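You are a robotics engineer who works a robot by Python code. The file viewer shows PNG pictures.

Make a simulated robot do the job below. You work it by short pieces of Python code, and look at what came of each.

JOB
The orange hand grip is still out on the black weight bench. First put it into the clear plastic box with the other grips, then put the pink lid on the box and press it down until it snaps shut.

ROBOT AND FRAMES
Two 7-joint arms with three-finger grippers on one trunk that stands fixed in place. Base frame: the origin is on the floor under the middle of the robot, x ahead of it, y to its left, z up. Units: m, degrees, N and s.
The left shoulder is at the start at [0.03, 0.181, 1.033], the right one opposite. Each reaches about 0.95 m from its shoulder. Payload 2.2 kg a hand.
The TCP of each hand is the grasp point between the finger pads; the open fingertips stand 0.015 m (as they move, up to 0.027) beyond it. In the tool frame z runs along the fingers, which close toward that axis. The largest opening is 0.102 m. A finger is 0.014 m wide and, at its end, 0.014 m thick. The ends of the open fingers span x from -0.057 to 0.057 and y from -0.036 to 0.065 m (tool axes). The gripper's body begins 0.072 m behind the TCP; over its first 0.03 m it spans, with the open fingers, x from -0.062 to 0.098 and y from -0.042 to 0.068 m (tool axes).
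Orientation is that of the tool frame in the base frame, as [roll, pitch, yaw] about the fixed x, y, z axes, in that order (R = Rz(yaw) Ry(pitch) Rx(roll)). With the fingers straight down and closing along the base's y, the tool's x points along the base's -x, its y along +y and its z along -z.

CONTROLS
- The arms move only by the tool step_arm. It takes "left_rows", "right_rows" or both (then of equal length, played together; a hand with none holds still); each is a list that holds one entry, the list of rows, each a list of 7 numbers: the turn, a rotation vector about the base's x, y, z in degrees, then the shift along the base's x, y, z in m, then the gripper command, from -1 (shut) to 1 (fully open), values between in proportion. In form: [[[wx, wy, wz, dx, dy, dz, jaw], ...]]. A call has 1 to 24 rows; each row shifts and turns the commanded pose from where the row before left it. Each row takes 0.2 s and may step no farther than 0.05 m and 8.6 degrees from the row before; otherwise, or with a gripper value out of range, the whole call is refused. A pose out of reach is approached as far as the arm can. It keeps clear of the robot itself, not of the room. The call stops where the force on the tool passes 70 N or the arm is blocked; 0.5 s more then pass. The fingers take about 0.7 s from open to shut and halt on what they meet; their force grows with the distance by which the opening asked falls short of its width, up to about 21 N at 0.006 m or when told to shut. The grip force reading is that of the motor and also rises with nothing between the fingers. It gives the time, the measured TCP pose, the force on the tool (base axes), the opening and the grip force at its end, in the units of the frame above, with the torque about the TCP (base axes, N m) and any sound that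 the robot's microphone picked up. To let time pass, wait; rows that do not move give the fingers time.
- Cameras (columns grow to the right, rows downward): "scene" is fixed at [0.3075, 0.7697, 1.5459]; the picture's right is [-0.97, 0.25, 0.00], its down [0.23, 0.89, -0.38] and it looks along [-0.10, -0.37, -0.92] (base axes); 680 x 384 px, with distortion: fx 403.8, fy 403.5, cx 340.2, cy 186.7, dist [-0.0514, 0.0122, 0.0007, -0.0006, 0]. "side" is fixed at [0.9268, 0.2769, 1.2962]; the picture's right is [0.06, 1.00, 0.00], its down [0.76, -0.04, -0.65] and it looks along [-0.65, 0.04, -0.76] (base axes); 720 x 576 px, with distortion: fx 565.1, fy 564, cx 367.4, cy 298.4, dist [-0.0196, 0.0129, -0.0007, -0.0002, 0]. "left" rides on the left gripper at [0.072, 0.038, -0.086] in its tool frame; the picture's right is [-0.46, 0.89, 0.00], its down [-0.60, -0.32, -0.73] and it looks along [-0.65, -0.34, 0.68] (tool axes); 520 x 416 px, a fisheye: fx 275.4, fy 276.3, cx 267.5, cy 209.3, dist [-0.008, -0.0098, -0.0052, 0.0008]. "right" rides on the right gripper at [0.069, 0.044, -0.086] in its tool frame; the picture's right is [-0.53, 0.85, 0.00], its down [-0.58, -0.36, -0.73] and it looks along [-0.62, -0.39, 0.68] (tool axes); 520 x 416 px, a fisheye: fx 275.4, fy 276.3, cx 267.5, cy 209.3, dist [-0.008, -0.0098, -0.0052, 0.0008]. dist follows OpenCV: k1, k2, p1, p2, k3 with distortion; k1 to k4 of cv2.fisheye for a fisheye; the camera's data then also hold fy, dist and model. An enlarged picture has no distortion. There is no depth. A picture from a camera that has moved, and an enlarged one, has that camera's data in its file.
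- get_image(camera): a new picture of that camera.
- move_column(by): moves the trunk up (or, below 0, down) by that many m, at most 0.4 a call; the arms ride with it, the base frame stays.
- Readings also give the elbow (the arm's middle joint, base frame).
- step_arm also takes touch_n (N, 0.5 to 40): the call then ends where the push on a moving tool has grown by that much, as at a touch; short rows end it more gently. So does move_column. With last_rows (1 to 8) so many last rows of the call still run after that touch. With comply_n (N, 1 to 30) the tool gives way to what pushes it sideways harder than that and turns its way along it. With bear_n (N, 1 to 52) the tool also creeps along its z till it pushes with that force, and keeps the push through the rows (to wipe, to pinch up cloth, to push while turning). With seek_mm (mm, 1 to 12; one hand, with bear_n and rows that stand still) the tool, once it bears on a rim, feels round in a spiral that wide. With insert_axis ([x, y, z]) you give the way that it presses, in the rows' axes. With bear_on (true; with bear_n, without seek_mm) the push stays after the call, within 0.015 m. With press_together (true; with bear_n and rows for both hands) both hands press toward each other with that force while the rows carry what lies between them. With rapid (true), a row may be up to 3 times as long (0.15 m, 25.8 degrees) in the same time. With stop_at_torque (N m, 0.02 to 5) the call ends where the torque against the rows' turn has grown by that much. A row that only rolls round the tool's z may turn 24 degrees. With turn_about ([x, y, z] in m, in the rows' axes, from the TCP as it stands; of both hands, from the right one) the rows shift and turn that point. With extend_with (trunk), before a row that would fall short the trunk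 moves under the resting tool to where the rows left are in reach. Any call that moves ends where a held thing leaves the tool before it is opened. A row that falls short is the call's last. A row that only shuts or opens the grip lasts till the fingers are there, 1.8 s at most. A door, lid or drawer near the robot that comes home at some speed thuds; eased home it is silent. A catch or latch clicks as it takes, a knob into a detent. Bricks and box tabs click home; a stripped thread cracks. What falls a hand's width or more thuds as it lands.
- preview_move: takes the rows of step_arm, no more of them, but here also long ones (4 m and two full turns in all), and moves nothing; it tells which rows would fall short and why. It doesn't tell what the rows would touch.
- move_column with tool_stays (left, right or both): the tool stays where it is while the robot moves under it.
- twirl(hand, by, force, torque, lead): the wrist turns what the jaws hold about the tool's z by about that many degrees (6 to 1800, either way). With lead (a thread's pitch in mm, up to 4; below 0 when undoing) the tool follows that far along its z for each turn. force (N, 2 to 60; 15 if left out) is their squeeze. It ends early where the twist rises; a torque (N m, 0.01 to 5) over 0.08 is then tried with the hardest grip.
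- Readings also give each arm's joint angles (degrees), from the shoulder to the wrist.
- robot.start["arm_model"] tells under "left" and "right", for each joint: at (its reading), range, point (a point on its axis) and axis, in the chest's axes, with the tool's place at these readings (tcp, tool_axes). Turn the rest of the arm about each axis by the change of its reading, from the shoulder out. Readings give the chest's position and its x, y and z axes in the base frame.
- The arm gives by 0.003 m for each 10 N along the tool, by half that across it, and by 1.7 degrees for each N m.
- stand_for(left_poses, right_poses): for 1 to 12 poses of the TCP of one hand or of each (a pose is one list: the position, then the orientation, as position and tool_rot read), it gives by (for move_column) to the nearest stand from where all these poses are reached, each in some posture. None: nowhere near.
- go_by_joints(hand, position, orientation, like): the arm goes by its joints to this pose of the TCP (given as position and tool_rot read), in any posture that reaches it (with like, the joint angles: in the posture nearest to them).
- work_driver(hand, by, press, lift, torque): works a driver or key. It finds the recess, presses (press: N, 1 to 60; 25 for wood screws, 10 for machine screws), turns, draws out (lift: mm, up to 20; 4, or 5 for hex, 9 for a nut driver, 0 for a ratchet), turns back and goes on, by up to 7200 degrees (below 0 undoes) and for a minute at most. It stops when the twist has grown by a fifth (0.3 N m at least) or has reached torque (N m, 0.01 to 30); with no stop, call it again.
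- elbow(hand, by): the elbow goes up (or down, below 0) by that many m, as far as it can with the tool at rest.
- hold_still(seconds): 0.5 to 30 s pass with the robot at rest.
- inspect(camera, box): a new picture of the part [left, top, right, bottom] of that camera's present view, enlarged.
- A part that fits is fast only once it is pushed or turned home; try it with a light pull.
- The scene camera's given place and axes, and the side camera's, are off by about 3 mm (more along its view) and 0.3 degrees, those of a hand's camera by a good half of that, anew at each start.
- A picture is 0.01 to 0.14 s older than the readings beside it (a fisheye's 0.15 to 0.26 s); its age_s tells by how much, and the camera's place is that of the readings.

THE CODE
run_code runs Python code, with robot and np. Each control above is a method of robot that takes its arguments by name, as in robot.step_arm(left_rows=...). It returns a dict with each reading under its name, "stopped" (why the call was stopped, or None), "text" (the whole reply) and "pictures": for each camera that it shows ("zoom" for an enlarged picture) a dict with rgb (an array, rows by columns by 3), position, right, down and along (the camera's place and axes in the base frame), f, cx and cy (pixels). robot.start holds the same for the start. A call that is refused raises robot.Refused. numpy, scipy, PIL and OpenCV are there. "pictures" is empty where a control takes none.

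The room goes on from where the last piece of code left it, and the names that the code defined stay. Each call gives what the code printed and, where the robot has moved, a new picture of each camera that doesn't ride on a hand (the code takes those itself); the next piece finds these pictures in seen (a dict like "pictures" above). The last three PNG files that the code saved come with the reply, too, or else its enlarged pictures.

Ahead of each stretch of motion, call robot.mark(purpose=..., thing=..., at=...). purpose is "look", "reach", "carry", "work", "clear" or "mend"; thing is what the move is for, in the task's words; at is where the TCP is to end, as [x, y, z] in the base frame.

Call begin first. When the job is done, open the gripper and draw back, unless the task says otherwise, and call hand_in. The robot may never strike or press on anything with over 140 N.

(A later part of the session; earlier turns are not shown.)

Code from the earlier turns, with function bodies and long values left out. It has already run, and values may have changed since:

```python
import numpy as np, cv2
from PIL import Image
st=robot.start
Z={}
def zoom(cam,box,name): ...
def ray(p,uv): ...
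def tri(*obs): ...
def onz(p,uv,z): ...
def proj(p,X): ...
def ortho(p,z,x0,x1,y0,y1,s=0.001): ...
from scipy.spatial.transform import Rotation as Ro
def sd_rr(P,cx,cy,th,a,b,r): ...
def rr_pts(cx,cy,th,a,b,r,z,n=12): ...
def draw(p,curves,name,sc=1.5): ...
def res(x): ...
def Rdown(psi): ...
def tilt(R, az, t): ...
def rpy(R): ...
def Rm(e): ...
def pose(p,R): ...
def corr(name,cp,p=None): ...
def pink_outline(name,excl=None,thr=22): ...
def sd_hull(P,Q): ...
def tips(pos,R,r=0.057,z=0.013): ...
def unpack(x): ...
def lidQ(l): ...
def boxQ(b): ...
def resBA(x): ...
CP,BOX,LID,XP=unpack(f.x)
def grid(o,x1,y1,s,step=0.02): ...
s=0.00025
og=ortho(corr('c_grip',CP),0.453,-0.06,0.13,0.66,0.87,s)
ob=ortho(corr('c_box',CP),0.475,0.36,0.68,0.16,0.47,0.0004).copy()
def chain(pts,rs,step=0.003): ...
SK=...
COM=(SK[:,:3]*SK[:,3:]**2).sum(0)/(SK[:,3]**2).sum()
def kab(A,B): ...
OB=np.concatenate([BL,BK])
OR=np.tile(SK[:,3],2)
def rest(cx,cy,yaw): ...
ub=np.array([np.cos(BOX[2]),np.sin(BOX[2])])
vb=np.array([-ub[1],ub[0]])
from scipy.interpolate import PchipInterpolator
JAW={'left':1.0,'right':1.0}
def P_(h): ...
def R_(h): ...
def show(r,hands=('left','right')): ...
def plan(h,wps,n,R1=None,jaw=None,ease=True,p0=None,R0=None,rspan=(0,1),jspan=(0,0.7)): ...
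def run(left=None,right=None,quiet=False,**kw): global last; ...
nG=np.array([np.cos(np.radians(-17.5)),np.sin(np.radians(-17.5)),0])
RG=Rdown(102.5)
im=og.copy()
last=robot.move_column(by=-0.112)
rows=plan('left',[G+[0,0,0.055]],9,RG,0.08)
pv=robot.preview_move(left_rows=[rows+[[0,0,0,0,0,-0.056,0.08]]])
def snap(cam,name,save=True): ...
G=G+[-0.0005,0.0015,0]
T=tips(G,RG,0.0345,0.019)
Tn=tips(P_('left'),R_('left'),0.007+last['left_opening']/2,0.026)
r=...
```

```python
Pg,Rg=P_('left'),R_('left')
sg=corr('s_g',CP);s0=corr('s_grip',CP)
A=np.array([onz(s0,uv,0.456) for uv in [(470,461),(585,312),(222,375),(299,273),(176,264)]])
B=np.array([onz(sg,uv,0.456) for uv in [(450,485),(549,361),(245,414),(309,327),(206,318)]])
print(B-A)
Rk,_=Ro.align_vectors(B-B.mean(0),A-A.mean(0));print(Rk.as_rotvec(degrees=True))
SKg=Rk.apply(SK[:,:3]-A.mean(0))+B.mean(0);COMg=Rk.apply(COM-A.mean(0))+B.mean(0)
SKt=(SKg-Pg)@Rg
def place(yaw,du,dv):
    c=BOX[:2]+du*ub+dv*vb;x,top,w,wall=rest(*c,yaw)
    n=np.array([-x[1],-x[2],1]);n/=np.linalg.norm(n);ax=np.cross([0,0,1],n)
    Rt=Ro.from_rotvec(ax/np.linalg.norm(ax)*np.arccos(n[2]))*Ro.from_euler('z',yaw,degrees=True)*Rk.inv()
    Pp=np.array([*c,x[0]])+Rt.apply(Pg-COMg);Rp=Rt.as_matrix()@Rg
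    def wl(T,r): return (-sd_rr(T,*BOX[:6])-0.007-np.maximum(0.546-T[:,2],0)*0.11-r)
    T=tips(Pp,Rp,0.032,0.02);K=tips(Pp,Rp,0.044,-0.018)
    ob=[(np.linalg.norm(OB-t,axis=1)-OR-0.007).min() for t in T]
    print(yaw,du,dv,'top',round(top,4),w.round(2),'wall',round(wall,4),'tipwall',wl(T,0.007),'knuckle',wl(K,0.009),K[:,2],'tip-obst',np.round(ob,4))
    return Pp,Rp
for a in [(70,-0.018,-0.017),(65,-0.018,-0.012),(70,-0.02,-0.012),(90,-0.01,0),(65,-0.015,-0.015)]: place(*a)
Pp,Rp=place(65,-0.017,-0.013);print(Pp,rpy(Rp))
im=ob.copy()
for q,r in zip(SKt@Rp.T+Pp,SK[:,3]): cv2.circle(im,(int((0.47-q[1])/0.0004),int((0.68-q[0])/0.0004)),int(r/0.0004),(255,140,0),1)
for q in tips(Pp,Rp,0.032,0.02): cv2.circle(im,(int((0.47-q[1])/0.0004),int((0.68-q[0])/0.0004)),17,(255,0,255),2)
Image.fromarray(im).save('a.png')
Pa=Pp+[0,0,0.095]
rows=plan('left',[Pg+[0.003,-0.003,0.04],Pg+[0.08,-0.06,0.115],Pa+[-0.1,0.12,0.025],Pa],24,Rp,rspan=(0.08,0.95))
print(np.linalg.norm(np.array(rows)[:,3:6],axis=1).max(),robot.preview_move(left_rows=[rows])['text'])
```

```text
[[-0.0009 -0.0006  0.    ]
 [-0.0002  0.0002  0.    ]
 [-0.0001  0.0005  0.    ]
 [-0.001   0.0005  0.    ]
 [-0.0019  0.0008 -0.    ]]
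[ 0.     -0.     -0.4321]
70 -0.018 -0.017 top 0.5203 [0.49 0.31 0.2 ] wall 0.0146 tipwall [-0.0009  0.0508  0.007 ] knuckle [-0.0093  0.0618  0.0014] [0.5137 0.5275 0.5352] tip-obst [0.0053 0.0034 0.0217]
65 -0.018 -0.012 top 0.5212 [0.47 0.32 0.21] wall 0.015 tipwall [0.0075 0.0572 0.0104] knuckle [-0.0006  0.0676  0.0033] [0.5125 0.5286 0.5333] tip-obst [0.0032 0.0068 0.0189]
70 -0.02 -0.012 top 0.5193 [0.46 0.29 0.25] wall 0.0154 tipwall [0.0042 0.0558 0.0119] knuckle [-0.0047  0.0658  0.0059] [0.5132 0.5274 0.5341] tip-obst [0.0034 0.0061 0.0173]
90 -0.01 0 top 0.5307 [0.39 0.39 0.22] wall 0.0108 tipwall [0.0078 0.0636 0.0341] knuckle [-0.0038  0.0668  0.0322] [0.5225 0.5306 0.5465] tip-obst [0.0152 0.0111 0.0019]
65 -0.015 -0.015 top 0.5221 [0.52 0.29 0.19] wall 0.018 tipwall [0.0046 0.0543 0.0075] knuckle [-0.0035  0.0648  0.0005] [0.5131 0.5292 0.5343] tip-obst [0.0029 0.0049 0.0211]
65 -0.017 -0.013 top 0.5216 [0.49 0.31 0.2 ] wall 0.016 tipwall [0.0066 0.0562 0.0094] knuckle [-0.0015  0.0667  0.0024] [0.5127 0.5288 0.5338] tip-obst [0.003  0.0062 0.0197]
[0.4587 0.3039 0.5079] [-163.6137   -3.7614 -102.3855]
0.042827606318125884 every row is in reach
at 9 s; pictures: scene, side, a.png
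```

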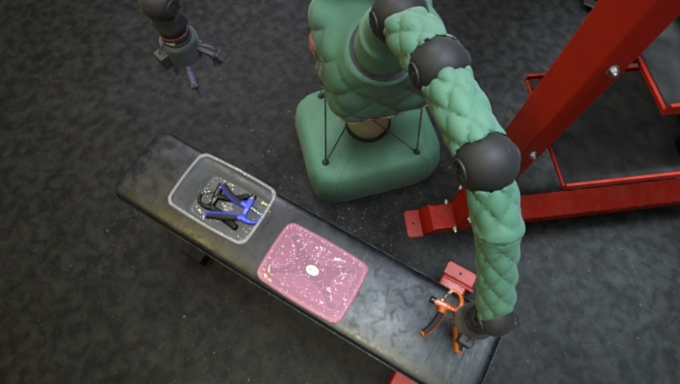

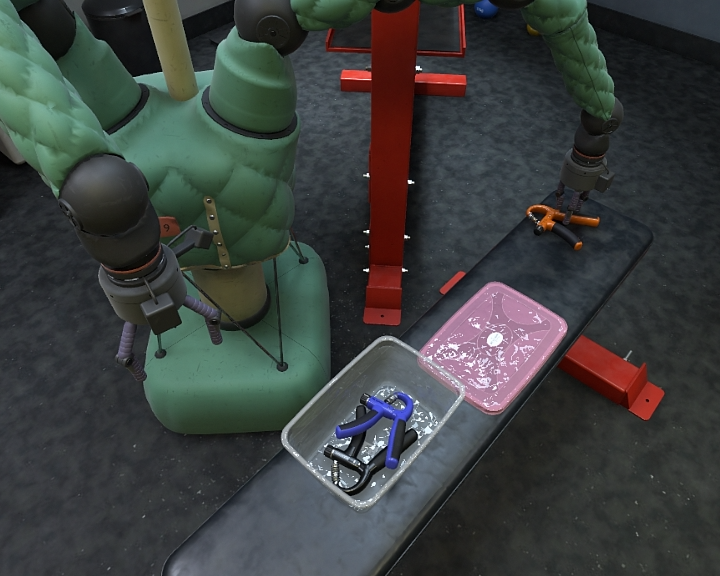

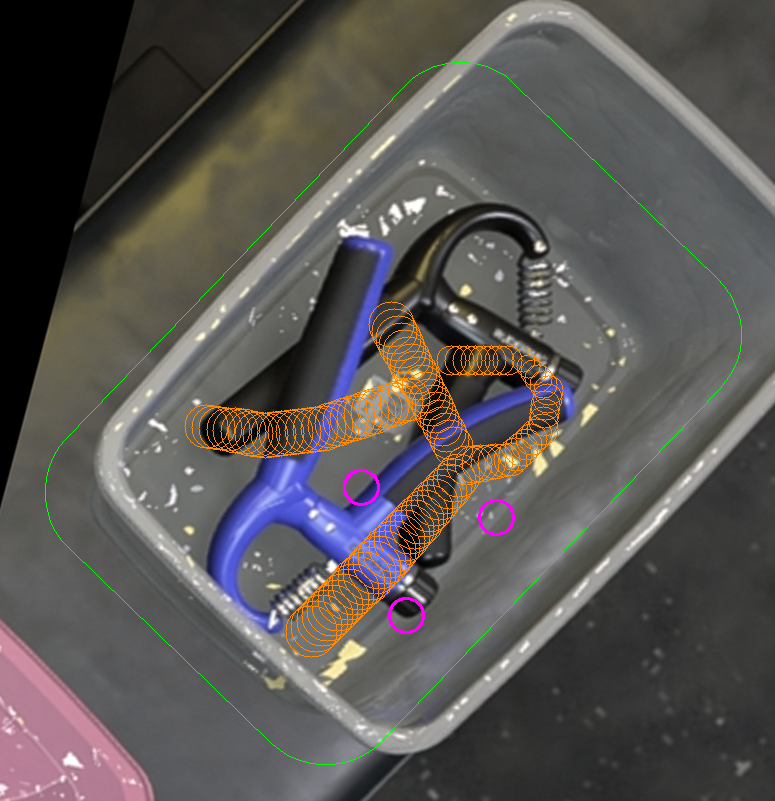

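```python
Pp,Rp=place(63,-0.018,-0.007);Pa=Pp+[0,0,0.085]
robot.mark(purpose='carry',thing='orange hand grip',at=[float(v) for v in Pp])
rows=plan('left',[Pg+[0.003,-0.003,0.04],Pg+[0.08,-0.06,0.115],Pa+[-0.1,0.12,0.03],Pa],24,Rp,rspan=(0.08,0.95))
run(left=rows)
zoom('side',[250,280,500,520],'s_c1');zoom('left',[100,10,440,320],'l_c1');snap('left','l_3',False)
Q=SKt@R_('left').T+P_('left')
draw(corr('s_c1',CP),[rr_pts(*BOX),*Q[::4]],'a',1.4);draw(corr('l_c1',CP),[rr_pts(*BOX),*Q[::4]],'b',1.6)
```

```text
63 -0.018 -0.007 top 0.5233 [0.48 0.41 0.11] wall 0.0089 tipwall [0.0141 0.0628 0.0149] knuckle [0.006  0.0663 0.0072] [0.5118 0.5293 0.5334] tip-obst [0.0032 0.0108 0.0154]
stopped: None t 13.8
left [0.4616, 0.3092, 0.5939] [-163.0, -3.2, -104.6] F [-0.3, -0.3, -1.1] T [-0.05, 0.03, -0.02] open 0.03 20.7 q [26.4, 14.0, 43.9, 95.8, -31.1, 7.4, 76.9]
{"left joints allow a turn about the tool's z of": [330.0, -110.0]}
s_c1 (579, 720, 3) {'position': array([0.9268, 0.2769, 1.2962]), 'right': array([0.0574, 0.9983, 0.    ]), 'down': array([ 0.761 , -0.0438, -0.6473]), 'along': array([-0.6462,  0.0372, -0.7623]), 'f': 1353.8, 'cx': 341.6, 'cy': 44.0, 'age_s': 0.078}
l_c1 (520, 520, 3) {'position': array([0.3858, 0.2578, 0.6698]), 'right': array([-0.7063,  0.6474, -0.2864]), 'down': array([0.248 , 0.6052, 0.7565]), 'along': array([ 0.6631,  0.4632, -0.5879]), 'f': 274.9, 'cx': 254.0, 'cy': 343.9, 'age_s': 0.181}
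at 14 s; pictures: scene, side, l_c1.png, a.png, b.png
```

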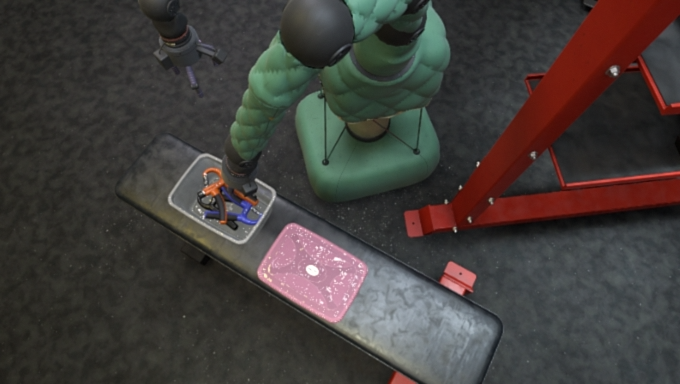

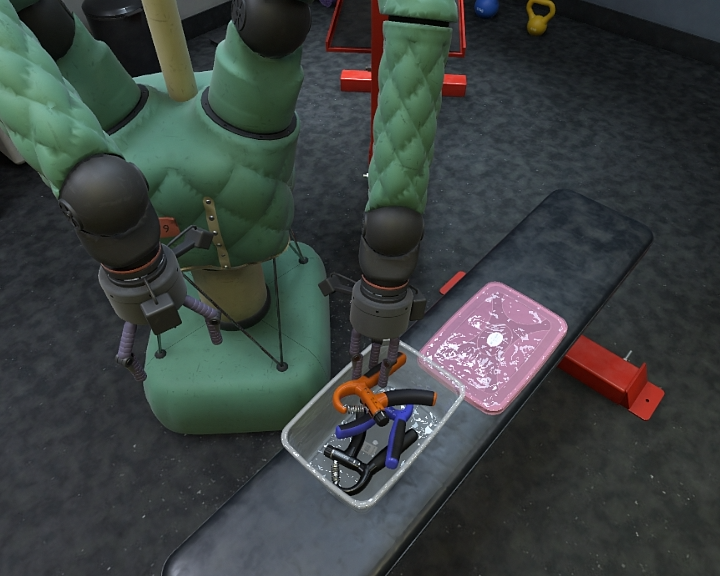

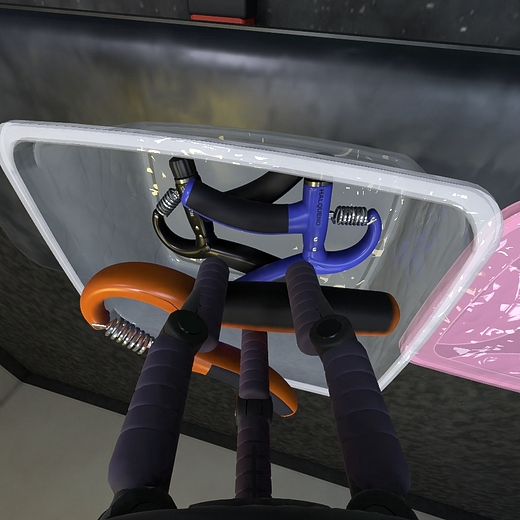

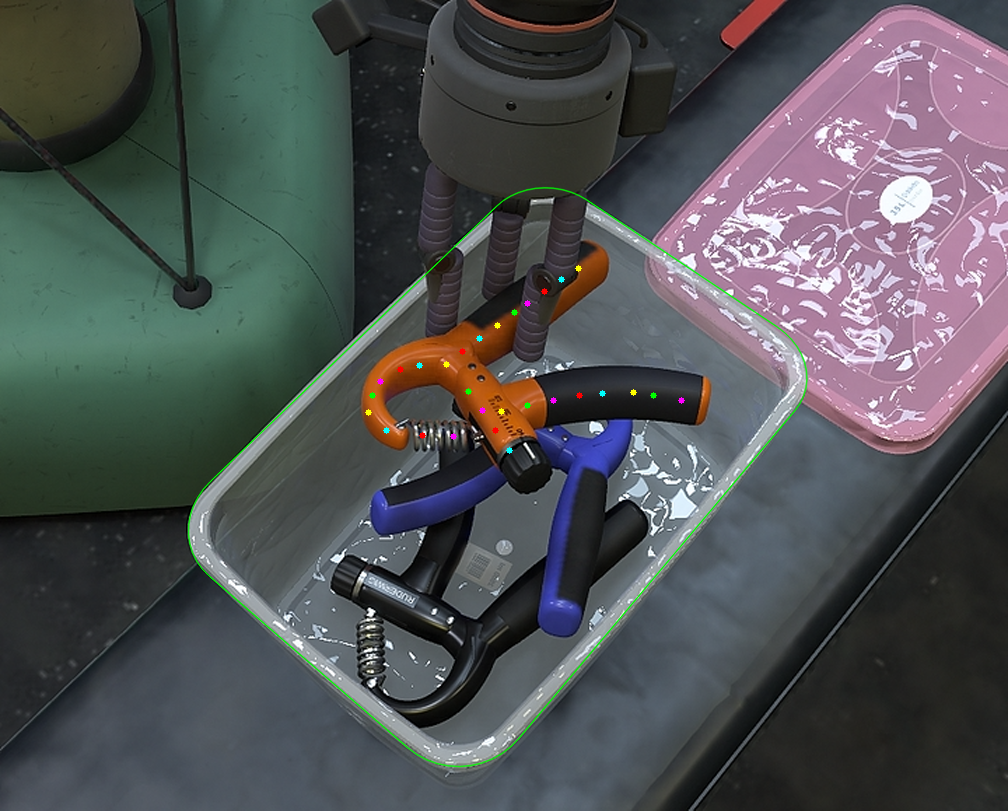

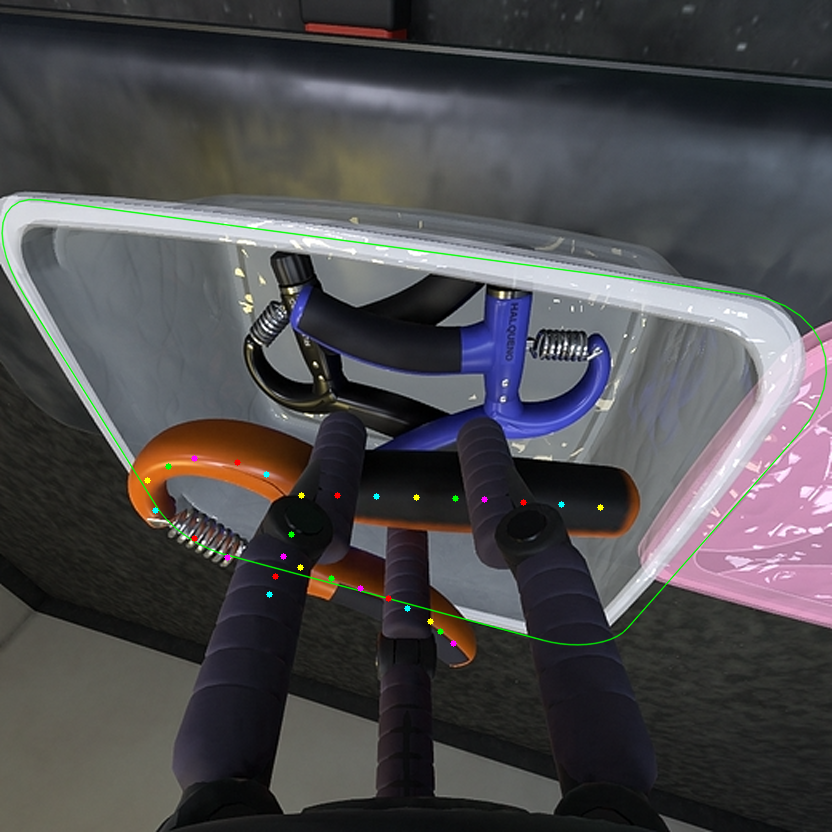

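```python
run(left=plan('left',[Pp+[0,0,0.018]],5,Rp))
r=run(left=[[0,0,0,0,0,-0.003,-1]]*7,touch_n=2.0)
zoom('side',[270,320,480,520],'s_c2');zoom('left',[100,10,440,320],'l_c2');print(Pp)
```

```text
stopped: None t 15.3
left [0.4635, 0.3102, 0.525] [-162.6, -3.0, -104.6] F [0.3, 0.0, -0.7] T [-0.03, 0.07, -0.01] open 0.03 20.9 q [29.3, 17.3, 57.6, 81.1, -38.3, 4.5, 81.4]
{"left joints allow a turn about the tool's z of": [360.0, -120.0]}
stopped: stopped in row 7 (left hand): the force on the tool changed by as much as was asked; the commanded pose now lies on the row's line, as far along as the tool got t 17.2
left [0.4615, 0.3114, 0.5122] [-162.3, -2.8, -104.7] F [-0.5, 1.3, -0.4] T [0.0, -0.02, 0.01] open 0.03 20.4 q [29.9, 18.2, 60.3, 77.9, -39.1, 4.0, 81.5]
{"left joints allow a turn about the tool's z of": [360.0, -120.0], 'stopped in row 7 (left hand)': "the force on the tool changed by as much as was asked; the commanded pose now lies on the row's line, as far along as the tool got"}
s_c2 (579, 720, 3) {'position': array([0.9268, 0.2769, 1.2962]), 'right': array([0.0574, 0.9983, 0.    ]), 'down': array([ 0.761 , -0.0438, -0.6473]), 'along': array([-0.6462,  0.0372, -0.7623]), 'f': 1623.4, 'cx': 337.9, 'cy': -62.1, 'age_s': 0.079}
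l_c2 (520, 520, 3) {'position': array([0.3854, 0.2585, 0.5858]), 'right': array([-0.7027,  0.6496, -0.2902]), 'down': array([0.2409, 0.601 , 0.7621]), 'along': array([ 0.6695,  0.4656, -0.5788]), 'f': 274.9, 'cx': 254.0, 'cy': 343.9, 'age_s': 0.182}
[0.4616 0.31   0.5077]
at 17 s; pictures: scene, side, s_c2.png, l_c2.png
```

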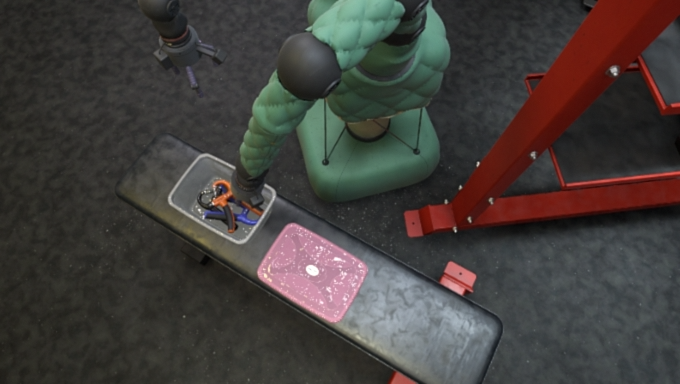

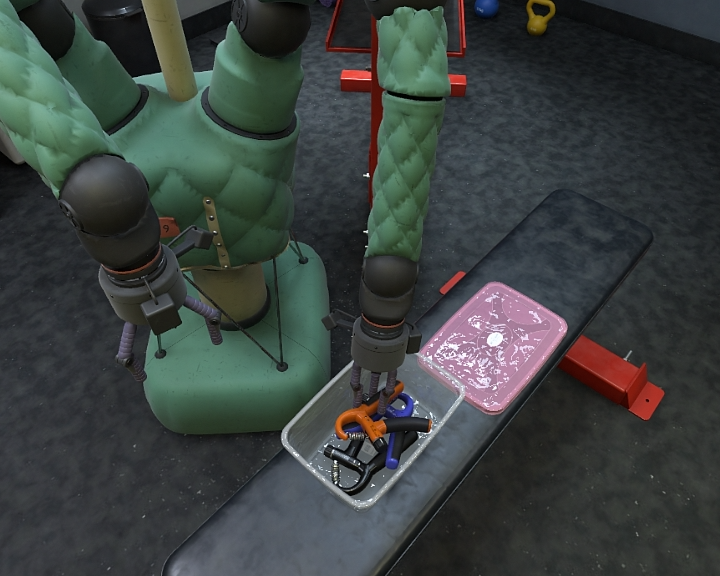

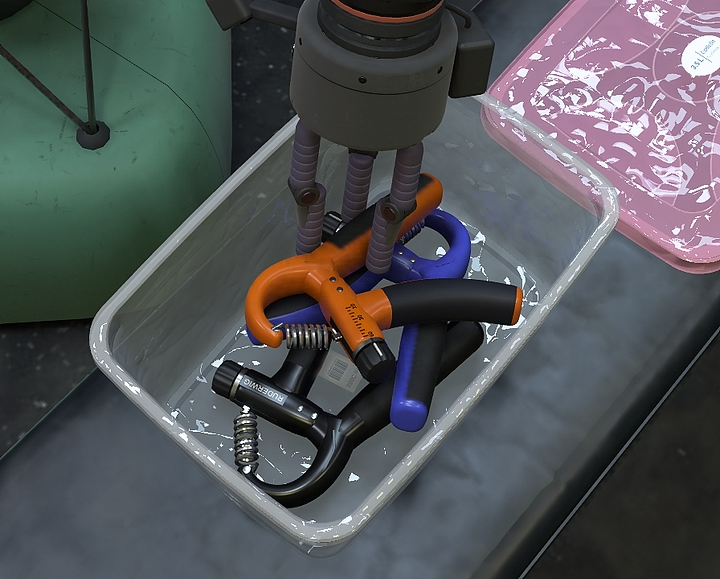

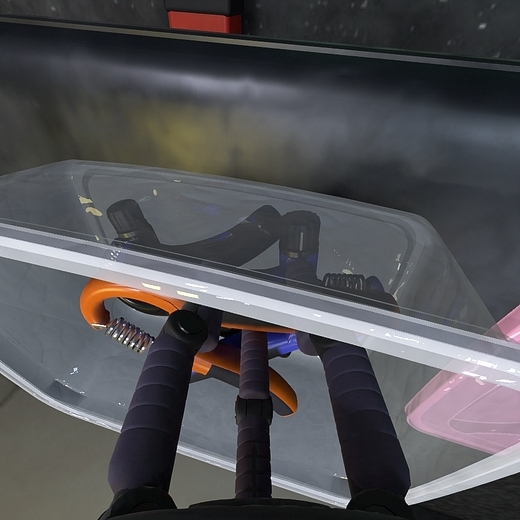

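```python
p=P_('left');zt=R_('left')[:,2]
Pc=np.array([0.445,0.40,0.635])
robot.mark(purpose='clear',thing='orange hand grip',at=[float(v) for v in Pc])
run(left=[[0,0,0,0,0,-0.001,-0.34],[0,0,0,0,0,0,-0.14]])
run(left=plan('left',[p+[-0.005,0.004,0.03],p+[-0.009,0.012,0.08],Pc],9,tilt(Rdown(150),-27,10),rspan=(0.45,1)))
zoom('side',[270,320,480,520],'s_d');zoom('scene',[145,140,305,255],'c_d');zoom('right',[330,0,520,200],'r_d')
```

```text
stopped: None t 18.1
left [0.4627, 0.3112, 0.5112] [-162.5, -2.9, -104.1] F [-1.1, -0.9, -0.1] T [-0.02, 0.0, 0.01] open 0.0418 0.0 q [29.9, 17.8, 61.2, 77.3, -39.1, 4.1, 82.0]
{"left joints allow a turn about the tool's z of": [360.0, -120.0]}
stopped: None t 20.4
left [0.4456, 0.3998, 0.6357] [-169.9, 0.3, -120.1] F [0.0, -0.9, 0.6] T [-0.01, -0.02, -0.01] open 0.0418 0.2 q [32.6, 17.3, 27.3, 99.6, -22.0, 21.2, 45.2]
{"left joints allow a turn about the tool's z of": [220.0, -130.0]}
s_d (579, 720, 3) {'position': array([0.9268, 0.2769, 1.2962]), 'right': array([0.0574, 0.9983, 0.    ]), 'down': array([ 0.761 , -0.0438, -0.6473]), 'along': array([-0.6462,  0.0372, -0.7623]), 'f': 1623.4, 'cx': 337.9, 'cy': -62.1, 'age_s': 0.061}
c_d (385, 680, 3) {'position': array([0.3075, 0.7697, 1.5459]), 'right': array([-0.9672,  0.254 ,  0.    ]), 'down': array([ 0.2349,  0.8944, -0.3807]), 'along': array([-0.0967, -0.3682, -0.9247]), 'f': 1334.1, 'cx': 724.4, 'cy': 156.3, 'age_s': 0.061}
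r_d (520, 520, 3) {'position': array([0.4233, 0.0931, 0.8099]), 'right': array([ 0.5348,  0.845 , -0.0022]), 'down': array([ 0.5782, -0.3641,  0.7301]), 'along': array([ 0.6162, -0.3917, -0.6833]), 'f': 246.4, 'cx': -8.6, 'cy': 528.2, 'age_s': 0.188}
at 20 s; pictures: scene, side, s_d.png, c_d.png, r_d.png
```

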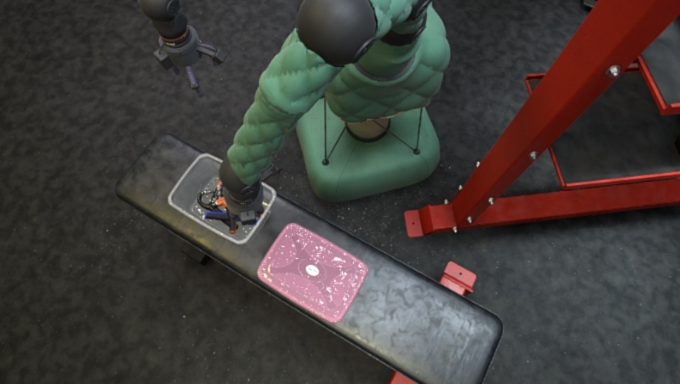

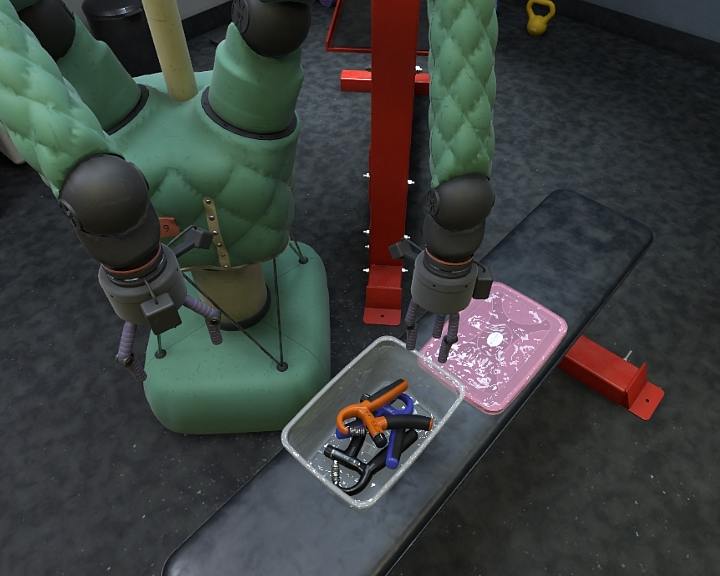

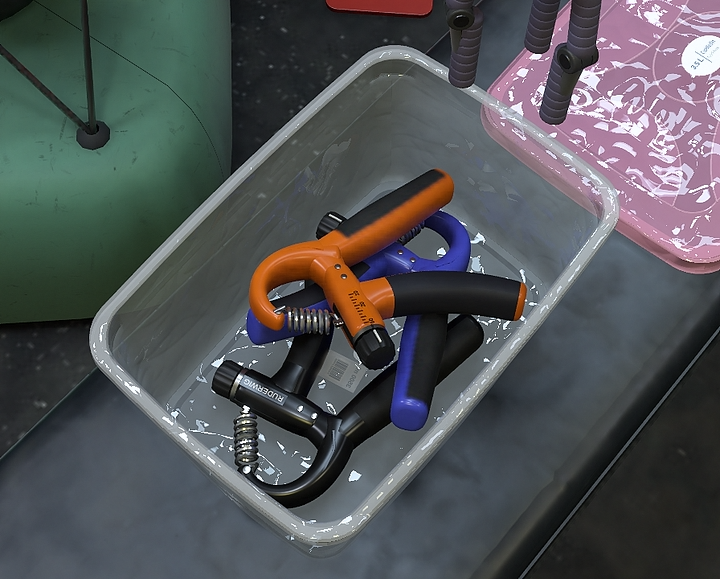

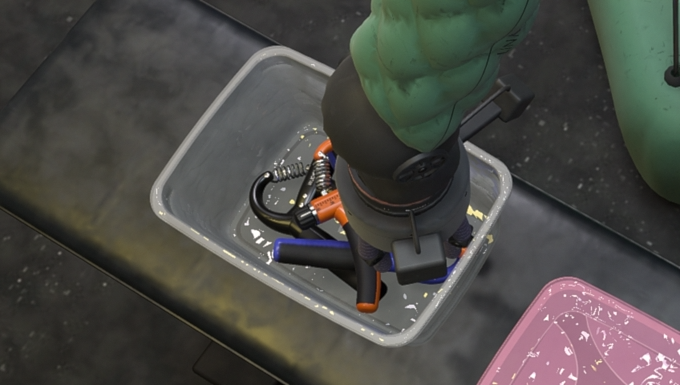

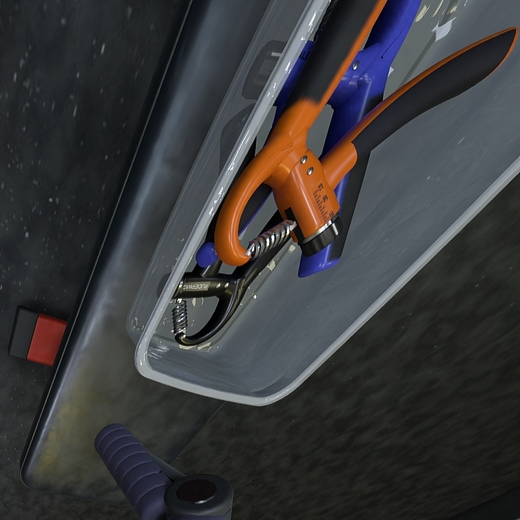

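```python
for n,a,b in [('rivet1',(338,266),(303,159)),('rivet2',(344,276),(310,172)),('bow tip',(279,312),(249,256)),('knob top',(378,333),(335,226)),('short end',(522,295),(513,40))]:
    print(n,*tri((corr('s_d',CP),a),(corr('r_d',CP),b)))
AM=st['arm_model']
def fk(h,q):
    m=AM[h];T=np.eye(4);pts=[]
    for i in range(7):
        p=np.array(m['point'][i]);a=np.array(m['axis'][i]);pts.append(T[:3,:3]@p+T[:3,3])
        R=Ro.from_rotvec(a/np.linalg.norm(a)*np.radians(q[i]-m['at'][i])).as_matrix();M=np.eye(4);M[:3,:3]=R;M[:3,3]=p-R@p;T=T@M
    pts.append(T[:3,:3]@np.array(m['tcp'])+T[:3,3]);Cx=np.array(last['chest axes']).T
    return np.array(pts)@Cx.T+np.array(last['chest position']),Cx@T[:3,:3]@np.array(m['tool_axes']).T
print(fk('left',last['left_joint angles'])[0],P_('left'))
ul=np.array([np.cos(LID[2]),np.sin(LID[2]),0]);vl=np.array([-ul[1],ul[0],0]);L0=np.array([LID[0],LID[1],0.4435]);azl=np.degrees(LID[2])+90
def handposes(L,az,tr,tl=0,gap=0.008,ur=0,ulft=0,psiL=0,psiR=60):
    v=np.array([np.cos(np.radians(az)),np.sin(np.radians(az)),0]);u=np.array([v[1],-v[0],0])
    RL=tilt(Rdown(az+psiL),az,tl);RR=tilt(Rdown(az+psiR),az,tr)
    cL=L+v*(0.0915+0.007+gap)+u*ulft+[0,0,0.009];cR=L-v*(0.0915+0.007+gap)+u*ur+[0,0,0.009]
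    pL=cL-RL[:,2]*0.008+tilt(np.eye(3),az,tl)@v*0.0285;pR=cR-RR[:,2]*0.008-tilt(np.eye(3),az,tr)@v*0.0285
    return pL,RL,pR,RR
def longrows(h,seq):
    p,R=P_(h),R_(h);rows=[]
    for q,S_ in seq:
        rows.append([*map(float,Ro.from_matrix(S_@R.T).as_rotvec(degrees=True)),*map(float,np.array(q)-p),1.0]);p,R=np.array(q),S_
    return rows
for ur in [0,0.04]:
  for tr in [15,22,30,40]:
    pL,RL,pR,RR=handposes(L0,azl,tr,ur=ur)
    pv=robot.preview_move(left_rows=[longrows('left',[(pL+[0,0,0.1],RL),(pL+[0,0,0.05],RL),(pL,RL)])],right_rows=[longrows('right',[([0.36,0.27,0.65],RR),(pR+[0,0,0.05],RR),(pR,RR)])])
    print(ur,tr,pR,pv['text'])
```

```text
rivet1 [0.4942 0.3007 0.5086] [np.float64(0.0014732209762721622), np.float64(0.0014732209762722817)]
rivet2 [0.5027 0.3034 0.5125] [np.float64(0.0015364897860742639), np.float64(0.0015364897860741574)]
bow tip [0.5261 0.2674 0.5206] [np.float64(0.0018651863436152357), np.float64(0.0018651863436152517)]
knob top [0.5413 0.3186 0.5214] [np.float64(0.0014385967457685174), np.float64(0.0014385967457686232)]
short end [0.511  0.401  0.4986] [np.float64(0.0002725606835664705), np.float64(0.00027256068356635655)]
[[0.0293 0.1224 0.7628]
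 [0.0295 0.1798 0.9202]
 [0.0766 0.2692 1.0778]
 [0.2102 0.3859 1.1485]
 [0.2906 0.4112 1.0674]
 [0.4062 0.4154 0.8628]
 [0.4171 0.4097 0.7939]
 [0.4418 0.3969 0.6378]] [0.4456 0.3998 0.6357]
0 15 [0.2324 0.4496 0.4529] left hand would fall short: row 3 (row 3: the arm would meet the other arm; short by 0.04 m and 0.0 degrees; another posture of the arm reaches the last pose; with extend_with the robot looks for a place from which the rows are in reach)
right hand would fall short: row 2 (row 2: the arm would meet the other arm; short by 0.031 m and 0.0 degrees; no clear posture reaches the last pose from here; it does with the tool turned by [7.0, 13.0, 4.0] degrees about the base axes; with extend_with the robot looks for a place from which the rows are in reach)
0 22 [0.2325 0.4498 0.4492] left hand would fall short: row 3 (row 3: the arm would meet the other arm; short by 0.04 m and 0.0 degrees; another posture of the arm reaches the last pose; with extend_with the robot looks for a place from which the rows are in reach)
right hand would fall short: row 2 (row 2: the arm would meet the other arm; short by 0.041 m and 0.0 degrees; no clear posture reaches the last pose from here; it does with the tool turned by [7.0, 12.0, 5.0] degrees about the base axes; with extend_with the robot looks for a place from which the rows are in reach)
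0 30 [0.233  0.4503 0.4452] right hand would fall short: row 2, 3 (row 2: the arm would meet the other arm; short by 0.067 m and 0.0 degrees; no clear posture reaches the last pose from here; it does with the tool turned by [6.0, 12.0, 7.0] degrees about the base axes; with extend_with the robot looks for a place from which the rows are in reach)
0 40 [0.2342 0.4515 0.4403] right hand would fall short: row 2, 3 (row 2: the arm would meet the other arm; short by 0.092 m and 0.0 degrees; no clear posture reaches the last pose from here; it does with the tool turned by [-10.0, 26.0, 10.0] degrees about the base axes; with extend_with the robot looks for a place from which the rows are in reach)
0.04 15 [0.2607 0.4214 0.4529] every row is in reach
0.04 22 [0.2608 0.4215 0.4492] every row is in reach
0.04 30 [0.2613 0.422  0.4452] right hand would fall short: row 3 (row 3: the arm would meet the other arm; short by 0.046 m and 0.0 degrees; no clear posture reaches the last pose from here; it does with the tool turned by [-5.0, 14.0, 4.0] degrees about the base axes; with extend_with the robot looks for a place from which the rows are in reach)
0.04 40 [0.2626 0.4232 0.4403] right hand would fall short: row 2, 3 (row 2: the arm would meet the other arm; short by 0.044 m and 0.0 degrees; no clear posture reaches the last pose from here; it does with the tool turned by [-5.0, 13.0, 5.0] degrees about the base axes; with extend_with the robot looks for a place from which the rows are in reach)
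at 20 s; pictures: scene, side
```

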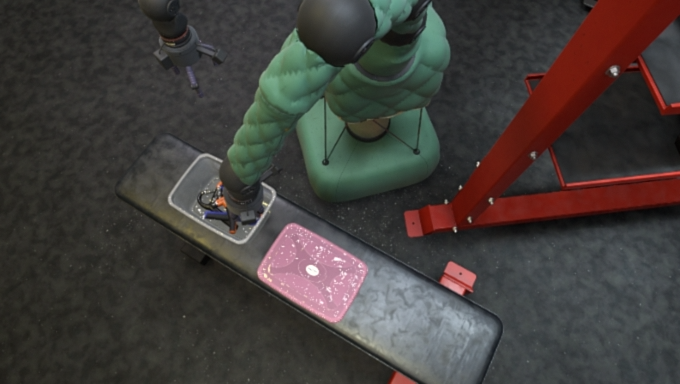

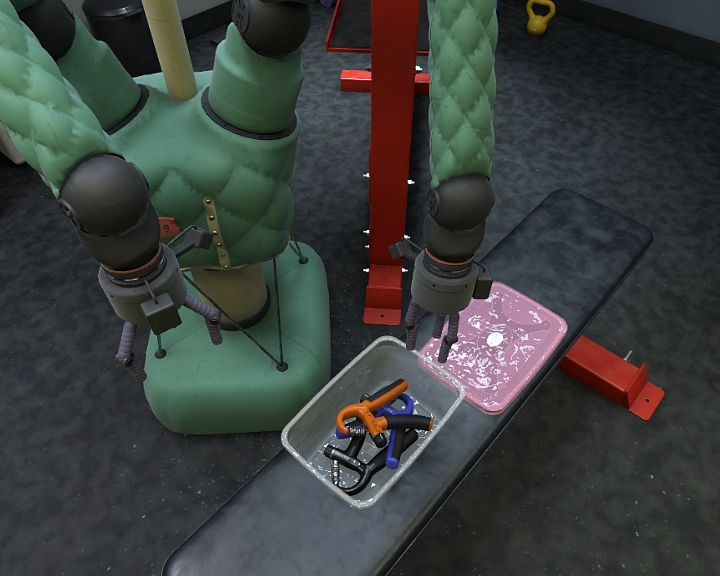

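```python
azb=np.degrees(BOX[2])+90;LB=np.array([BOX[0],BOX[1],0.540])
def test(ur,ulf,tr,tl=0,psiL=0):
    kw=dict(ur=ur,ulft=ulf,tl=tl,psiL=psiL)
    a=handposes(L0,azl,tr,**kw)
    seq=[handposes(L0+[0,0,0.04],azl,tr,gap=0.015,**kw),a,handposes(L0,azl,tr,gap=-0.005,**kw),handposes(L0+[0,0,0.06],azl,tr,gap=-0.005,**kw),handposes(L0+[0,0,0.125]+0.01*ul,azl,tr,gap=-0.005,**kw),handposes(LB+[0,0,0.03],azb,tr,gap=-0.005,**kw),handposes(LB,azb,tr,gap=-0.005,**kw)]
    pv=robot.preview_move(left_rows=[longrows('left',[(a[0]+[0,0,0.1],a[1])]+[(q[0],q[1]) for q in seq])],right_rows=[longrows('right',[([0.33,0.25,0.63],a[3])]+[(q[2],q[3]) for q in seq])])
    return pv['text']
import time;t0=time.time()
for ur in [0.02,0.03,0.04]:
  for ulf in [0,0.03]:
    for tr in [8,14,20]:
        print(ur,ulf,tr,test(ur,ulf,tr)[:150].replace('\n',' '))
print(time.time()-t0)
```

```text
0.02 0 8 left hand would fall short: row 4 (row 4: the arm would meet the other arm; short by 0.007 m and 0.0 degrees; another posture of the arm reaches the l
0.02 0 14 left hand would fall short: row 4 (row 4: the arm would meet the other arm; short by 0.007 m and 0.0 degrees; another posture of the arm reaches the l
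0.02 0 20 left hand would fall short: row 3 (row 3: the arm would meet the other arm; short by 0.032 m and 0.0 degrees; another posture of the arm reaches the l
0.02 0.03 8 left hand would fall short: row 3 (row 3: the arm would meet the other arm; short by 0.022 m and 0.0 degrees; another posture of the arm reaches the l
0.02 0.03 14 left hand would fall short: row 2, 3 (row 2: the arm would meet the other arm; short by 0.008 m and 0.0 degrees; another posture of the arm reaches th
0.02 0.03 20 left hand would fall short: row 3 (row 3: the arm would meet the other arm; short by 0.022 m and 0.0 degrees; another posture of the arm reaches the l
0.03 0 8 every row is in reach
0.03 0 14 right hand would fall short: row 3 (row 3: the arm would meet the other arm; short by 0.024 m and 0.0 degrees; another posture of the arm reaches the 
0.03 0 20 right hand would fall short: row 3, 4 (row 3: the arm would meet the other arm; short by 0.042 m and 0.0 degrees; another posture of the arm reaches t
0.03 0.03 8 every row is in reach
0.03 0.03 14 right hand would fall short: row 3, 4 (row 3: the arm would meet the other arm; short by 0.038 m and 0.0 degrees; another posture of the arm reaches t
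0.03 0.03 20 left hand would fall short: row 4 (row 4: the arm would meet the other arm; short by 0.007 m and 0.0 degrees; another posture of the arm reaches the l
0.04 0 8 every row is in reach
0.04 0 14 every row is in reach
0.04 0 20 every row is in reach
0.04 0.03 8 every row is in reach
0.04 0.03 14 every row is in reach
0.04 0.03 20 left hand would fall short: row 3 (row 3: the arm would meet the other arm; short by 0.011 m and 0.0 degrees; another posture of the arm reaches the l
25.662689208984375
at 20 s; pictures: scene, side
```

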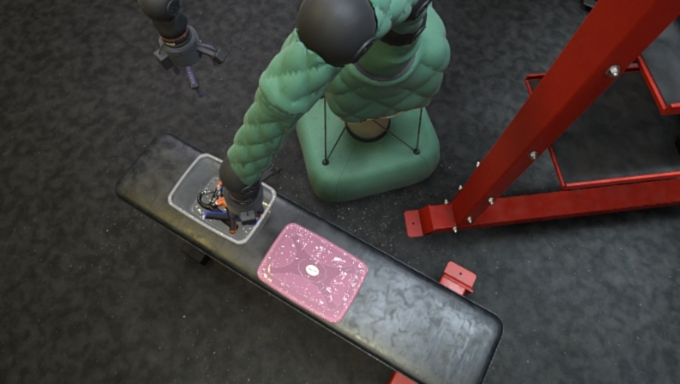

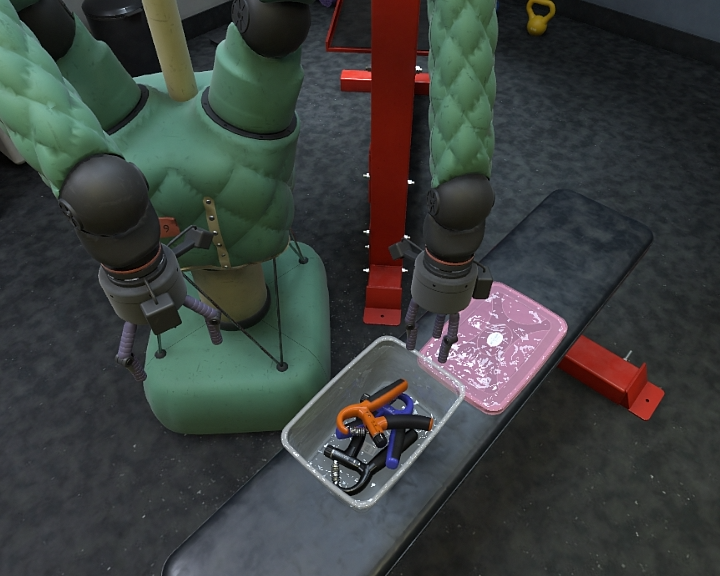

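```python
KW=dict(ur=0.04,ulft=0.025);TRL=11
print(test(0.04,0.025,11))
pL,RL,pR,RR=handposes(L0,azl,TRL,gap=0.008,**KW)
hL,_,hR,_=handposes(L0+[0,0,0.022],azl,TRL,gap=0.010,**KW)
lr=plan('left',[[0.44,0.56,0.575],hL],18,RL,1.0,rspan=(0,0.9))
rr=plan('right',[[0.315,0.255,0.635],hR+[0,-0.025,0.05],hR],18,RR,1.0,rspan=(0,0.85))
pv=robot.preview_move(left_rows=[lr+[[0,0,0,0,0,-0.026,1]]],right_rows=[rr+[[0,0,0,0.008,0.008,-0.026,1]]]);print(pv['text'])
print(np.abs(np.array(lr)[:,:3]).max(),np.linalg.norm(np.array(rr)[:,3:6],axis=1).max())
if pv['text'].startswith('every'):
    robot.mark(purpose='reach',thing='pink lid',at=[float(v) for v in pL])
    run(lr,rr);print(hL,hR,rpy(RL),rpy(RR))
    zoom('side',[350,215,620,431],'s_e');snap('left','l_e');snap('right','r_e')
```

```text
every row is in reach
every row is in reach
8.455602724599572 0.04072178059389579
stopped: None t 25.3
left [0.442, 0.6258, 0.4805] [180.0, 0.1, 134.8] F [0.1, -0.4, -0.3] T [-0.01, -0.02, -0.04] open 0.0999 0.0 q [49.8, 56.4, 9.8, 62.7, -21.3, 37.3, -79.5]
right [0.2583, 0.4198, 0.4783] [174.3, 9.4, -165.3] F [-0.2, 0.3, 0.1] T [-0.02, 0.01, -0.03] open 0.0994 0.0 q [-66.8, 84.6, 25.3, 50.9, -24.6, 29.4, 72.8]
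{"left joints allow a turn about the tool's z of": [90.0, -250.0], "right joints allow a turn about the tool's z of": [100.0, -240.0]}
[0.443  0.6253 0.4825] [0.2594 0.42   0.4769] [180.       0.     135.0561] [ 174.4488    9.5115 -165.4061]
s_e (579, 720, 3) {'position': array([0.9268, 0.2769, 1.2962]), 'right': array([0.0574, 0.9983, 0.    ]), 'down': array([ 0.761 , -0.0438, -0.6473]), 'along': array([-0.6462,  0.0372, -0.7623]), 'f': 1500.0, 'cx': 46.1, 'cy': 223.1, 'age_s': 0.081}
at 25 s; pictures: scene, side, s_e.png, l_e.png, r_e.png
```

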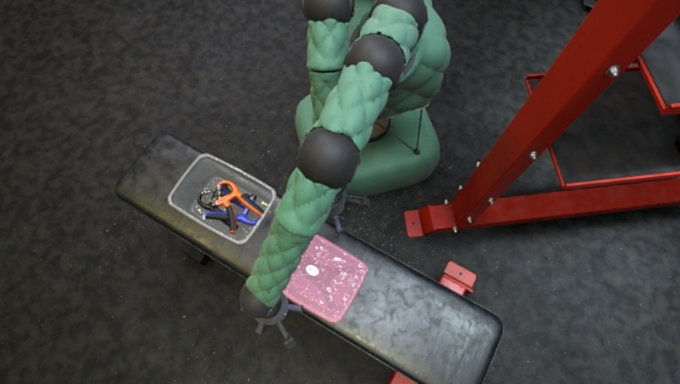

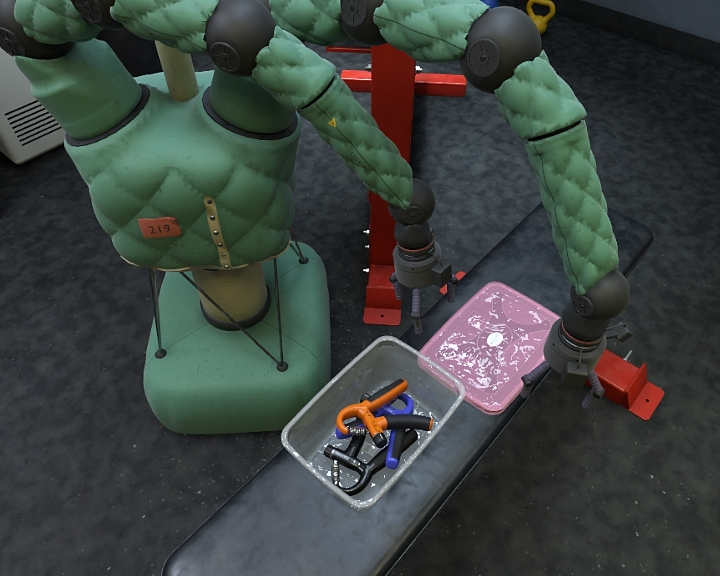

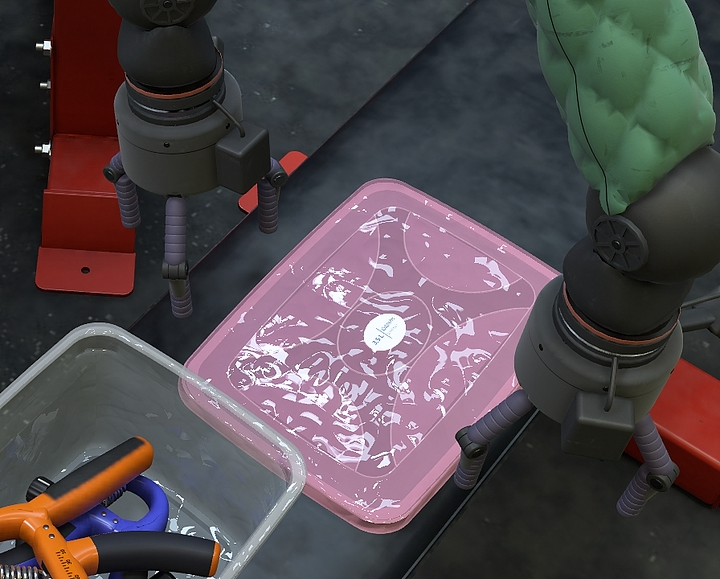

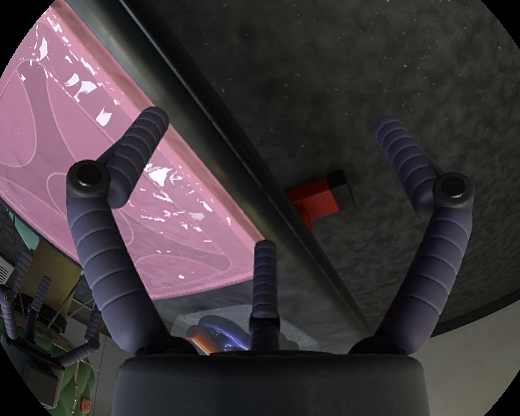

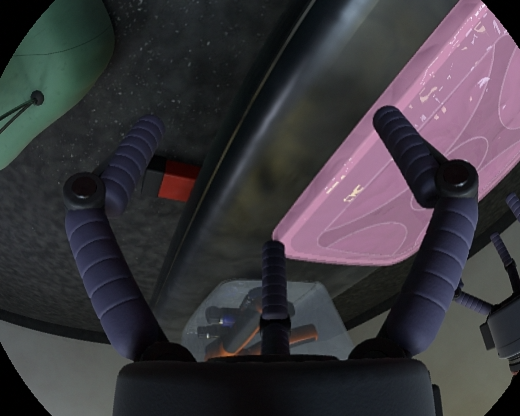

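```python
def zoom(cam,box,name,save=False):
    r=robot.inspect(camera=cam,box=box);p=r['pictures']['zoom'];Z[name]=p
    if save: Image.fromarray(p['rgb']).save(name+'.png')
    return p
zoom('left',[90,60,310,290],'l_e2');zoom('right',[230,60,450,290],'r_e2');zoom('side',[380,270,500,366],'s_e2')
Q=lidQ(LID)
TT=[*tips(P_('left'),R_('left'),0.058,0.008),*tips(P_('right'),R_('right'),0.058,0.008)]
for k,n in [('l_e2','a'),('r_e2','b'),('s_e2','c')]: draw(corr(k,CP),[Q[:48],Q[48:],*TT[(3 if k[0]!='l' else 0):(6 if k[0]!='l' else 3)]],n,1.7 if k[0]!='s' else 1.2)
```

```text
at 25 s; pictures: a.png, b.png, c.png
```

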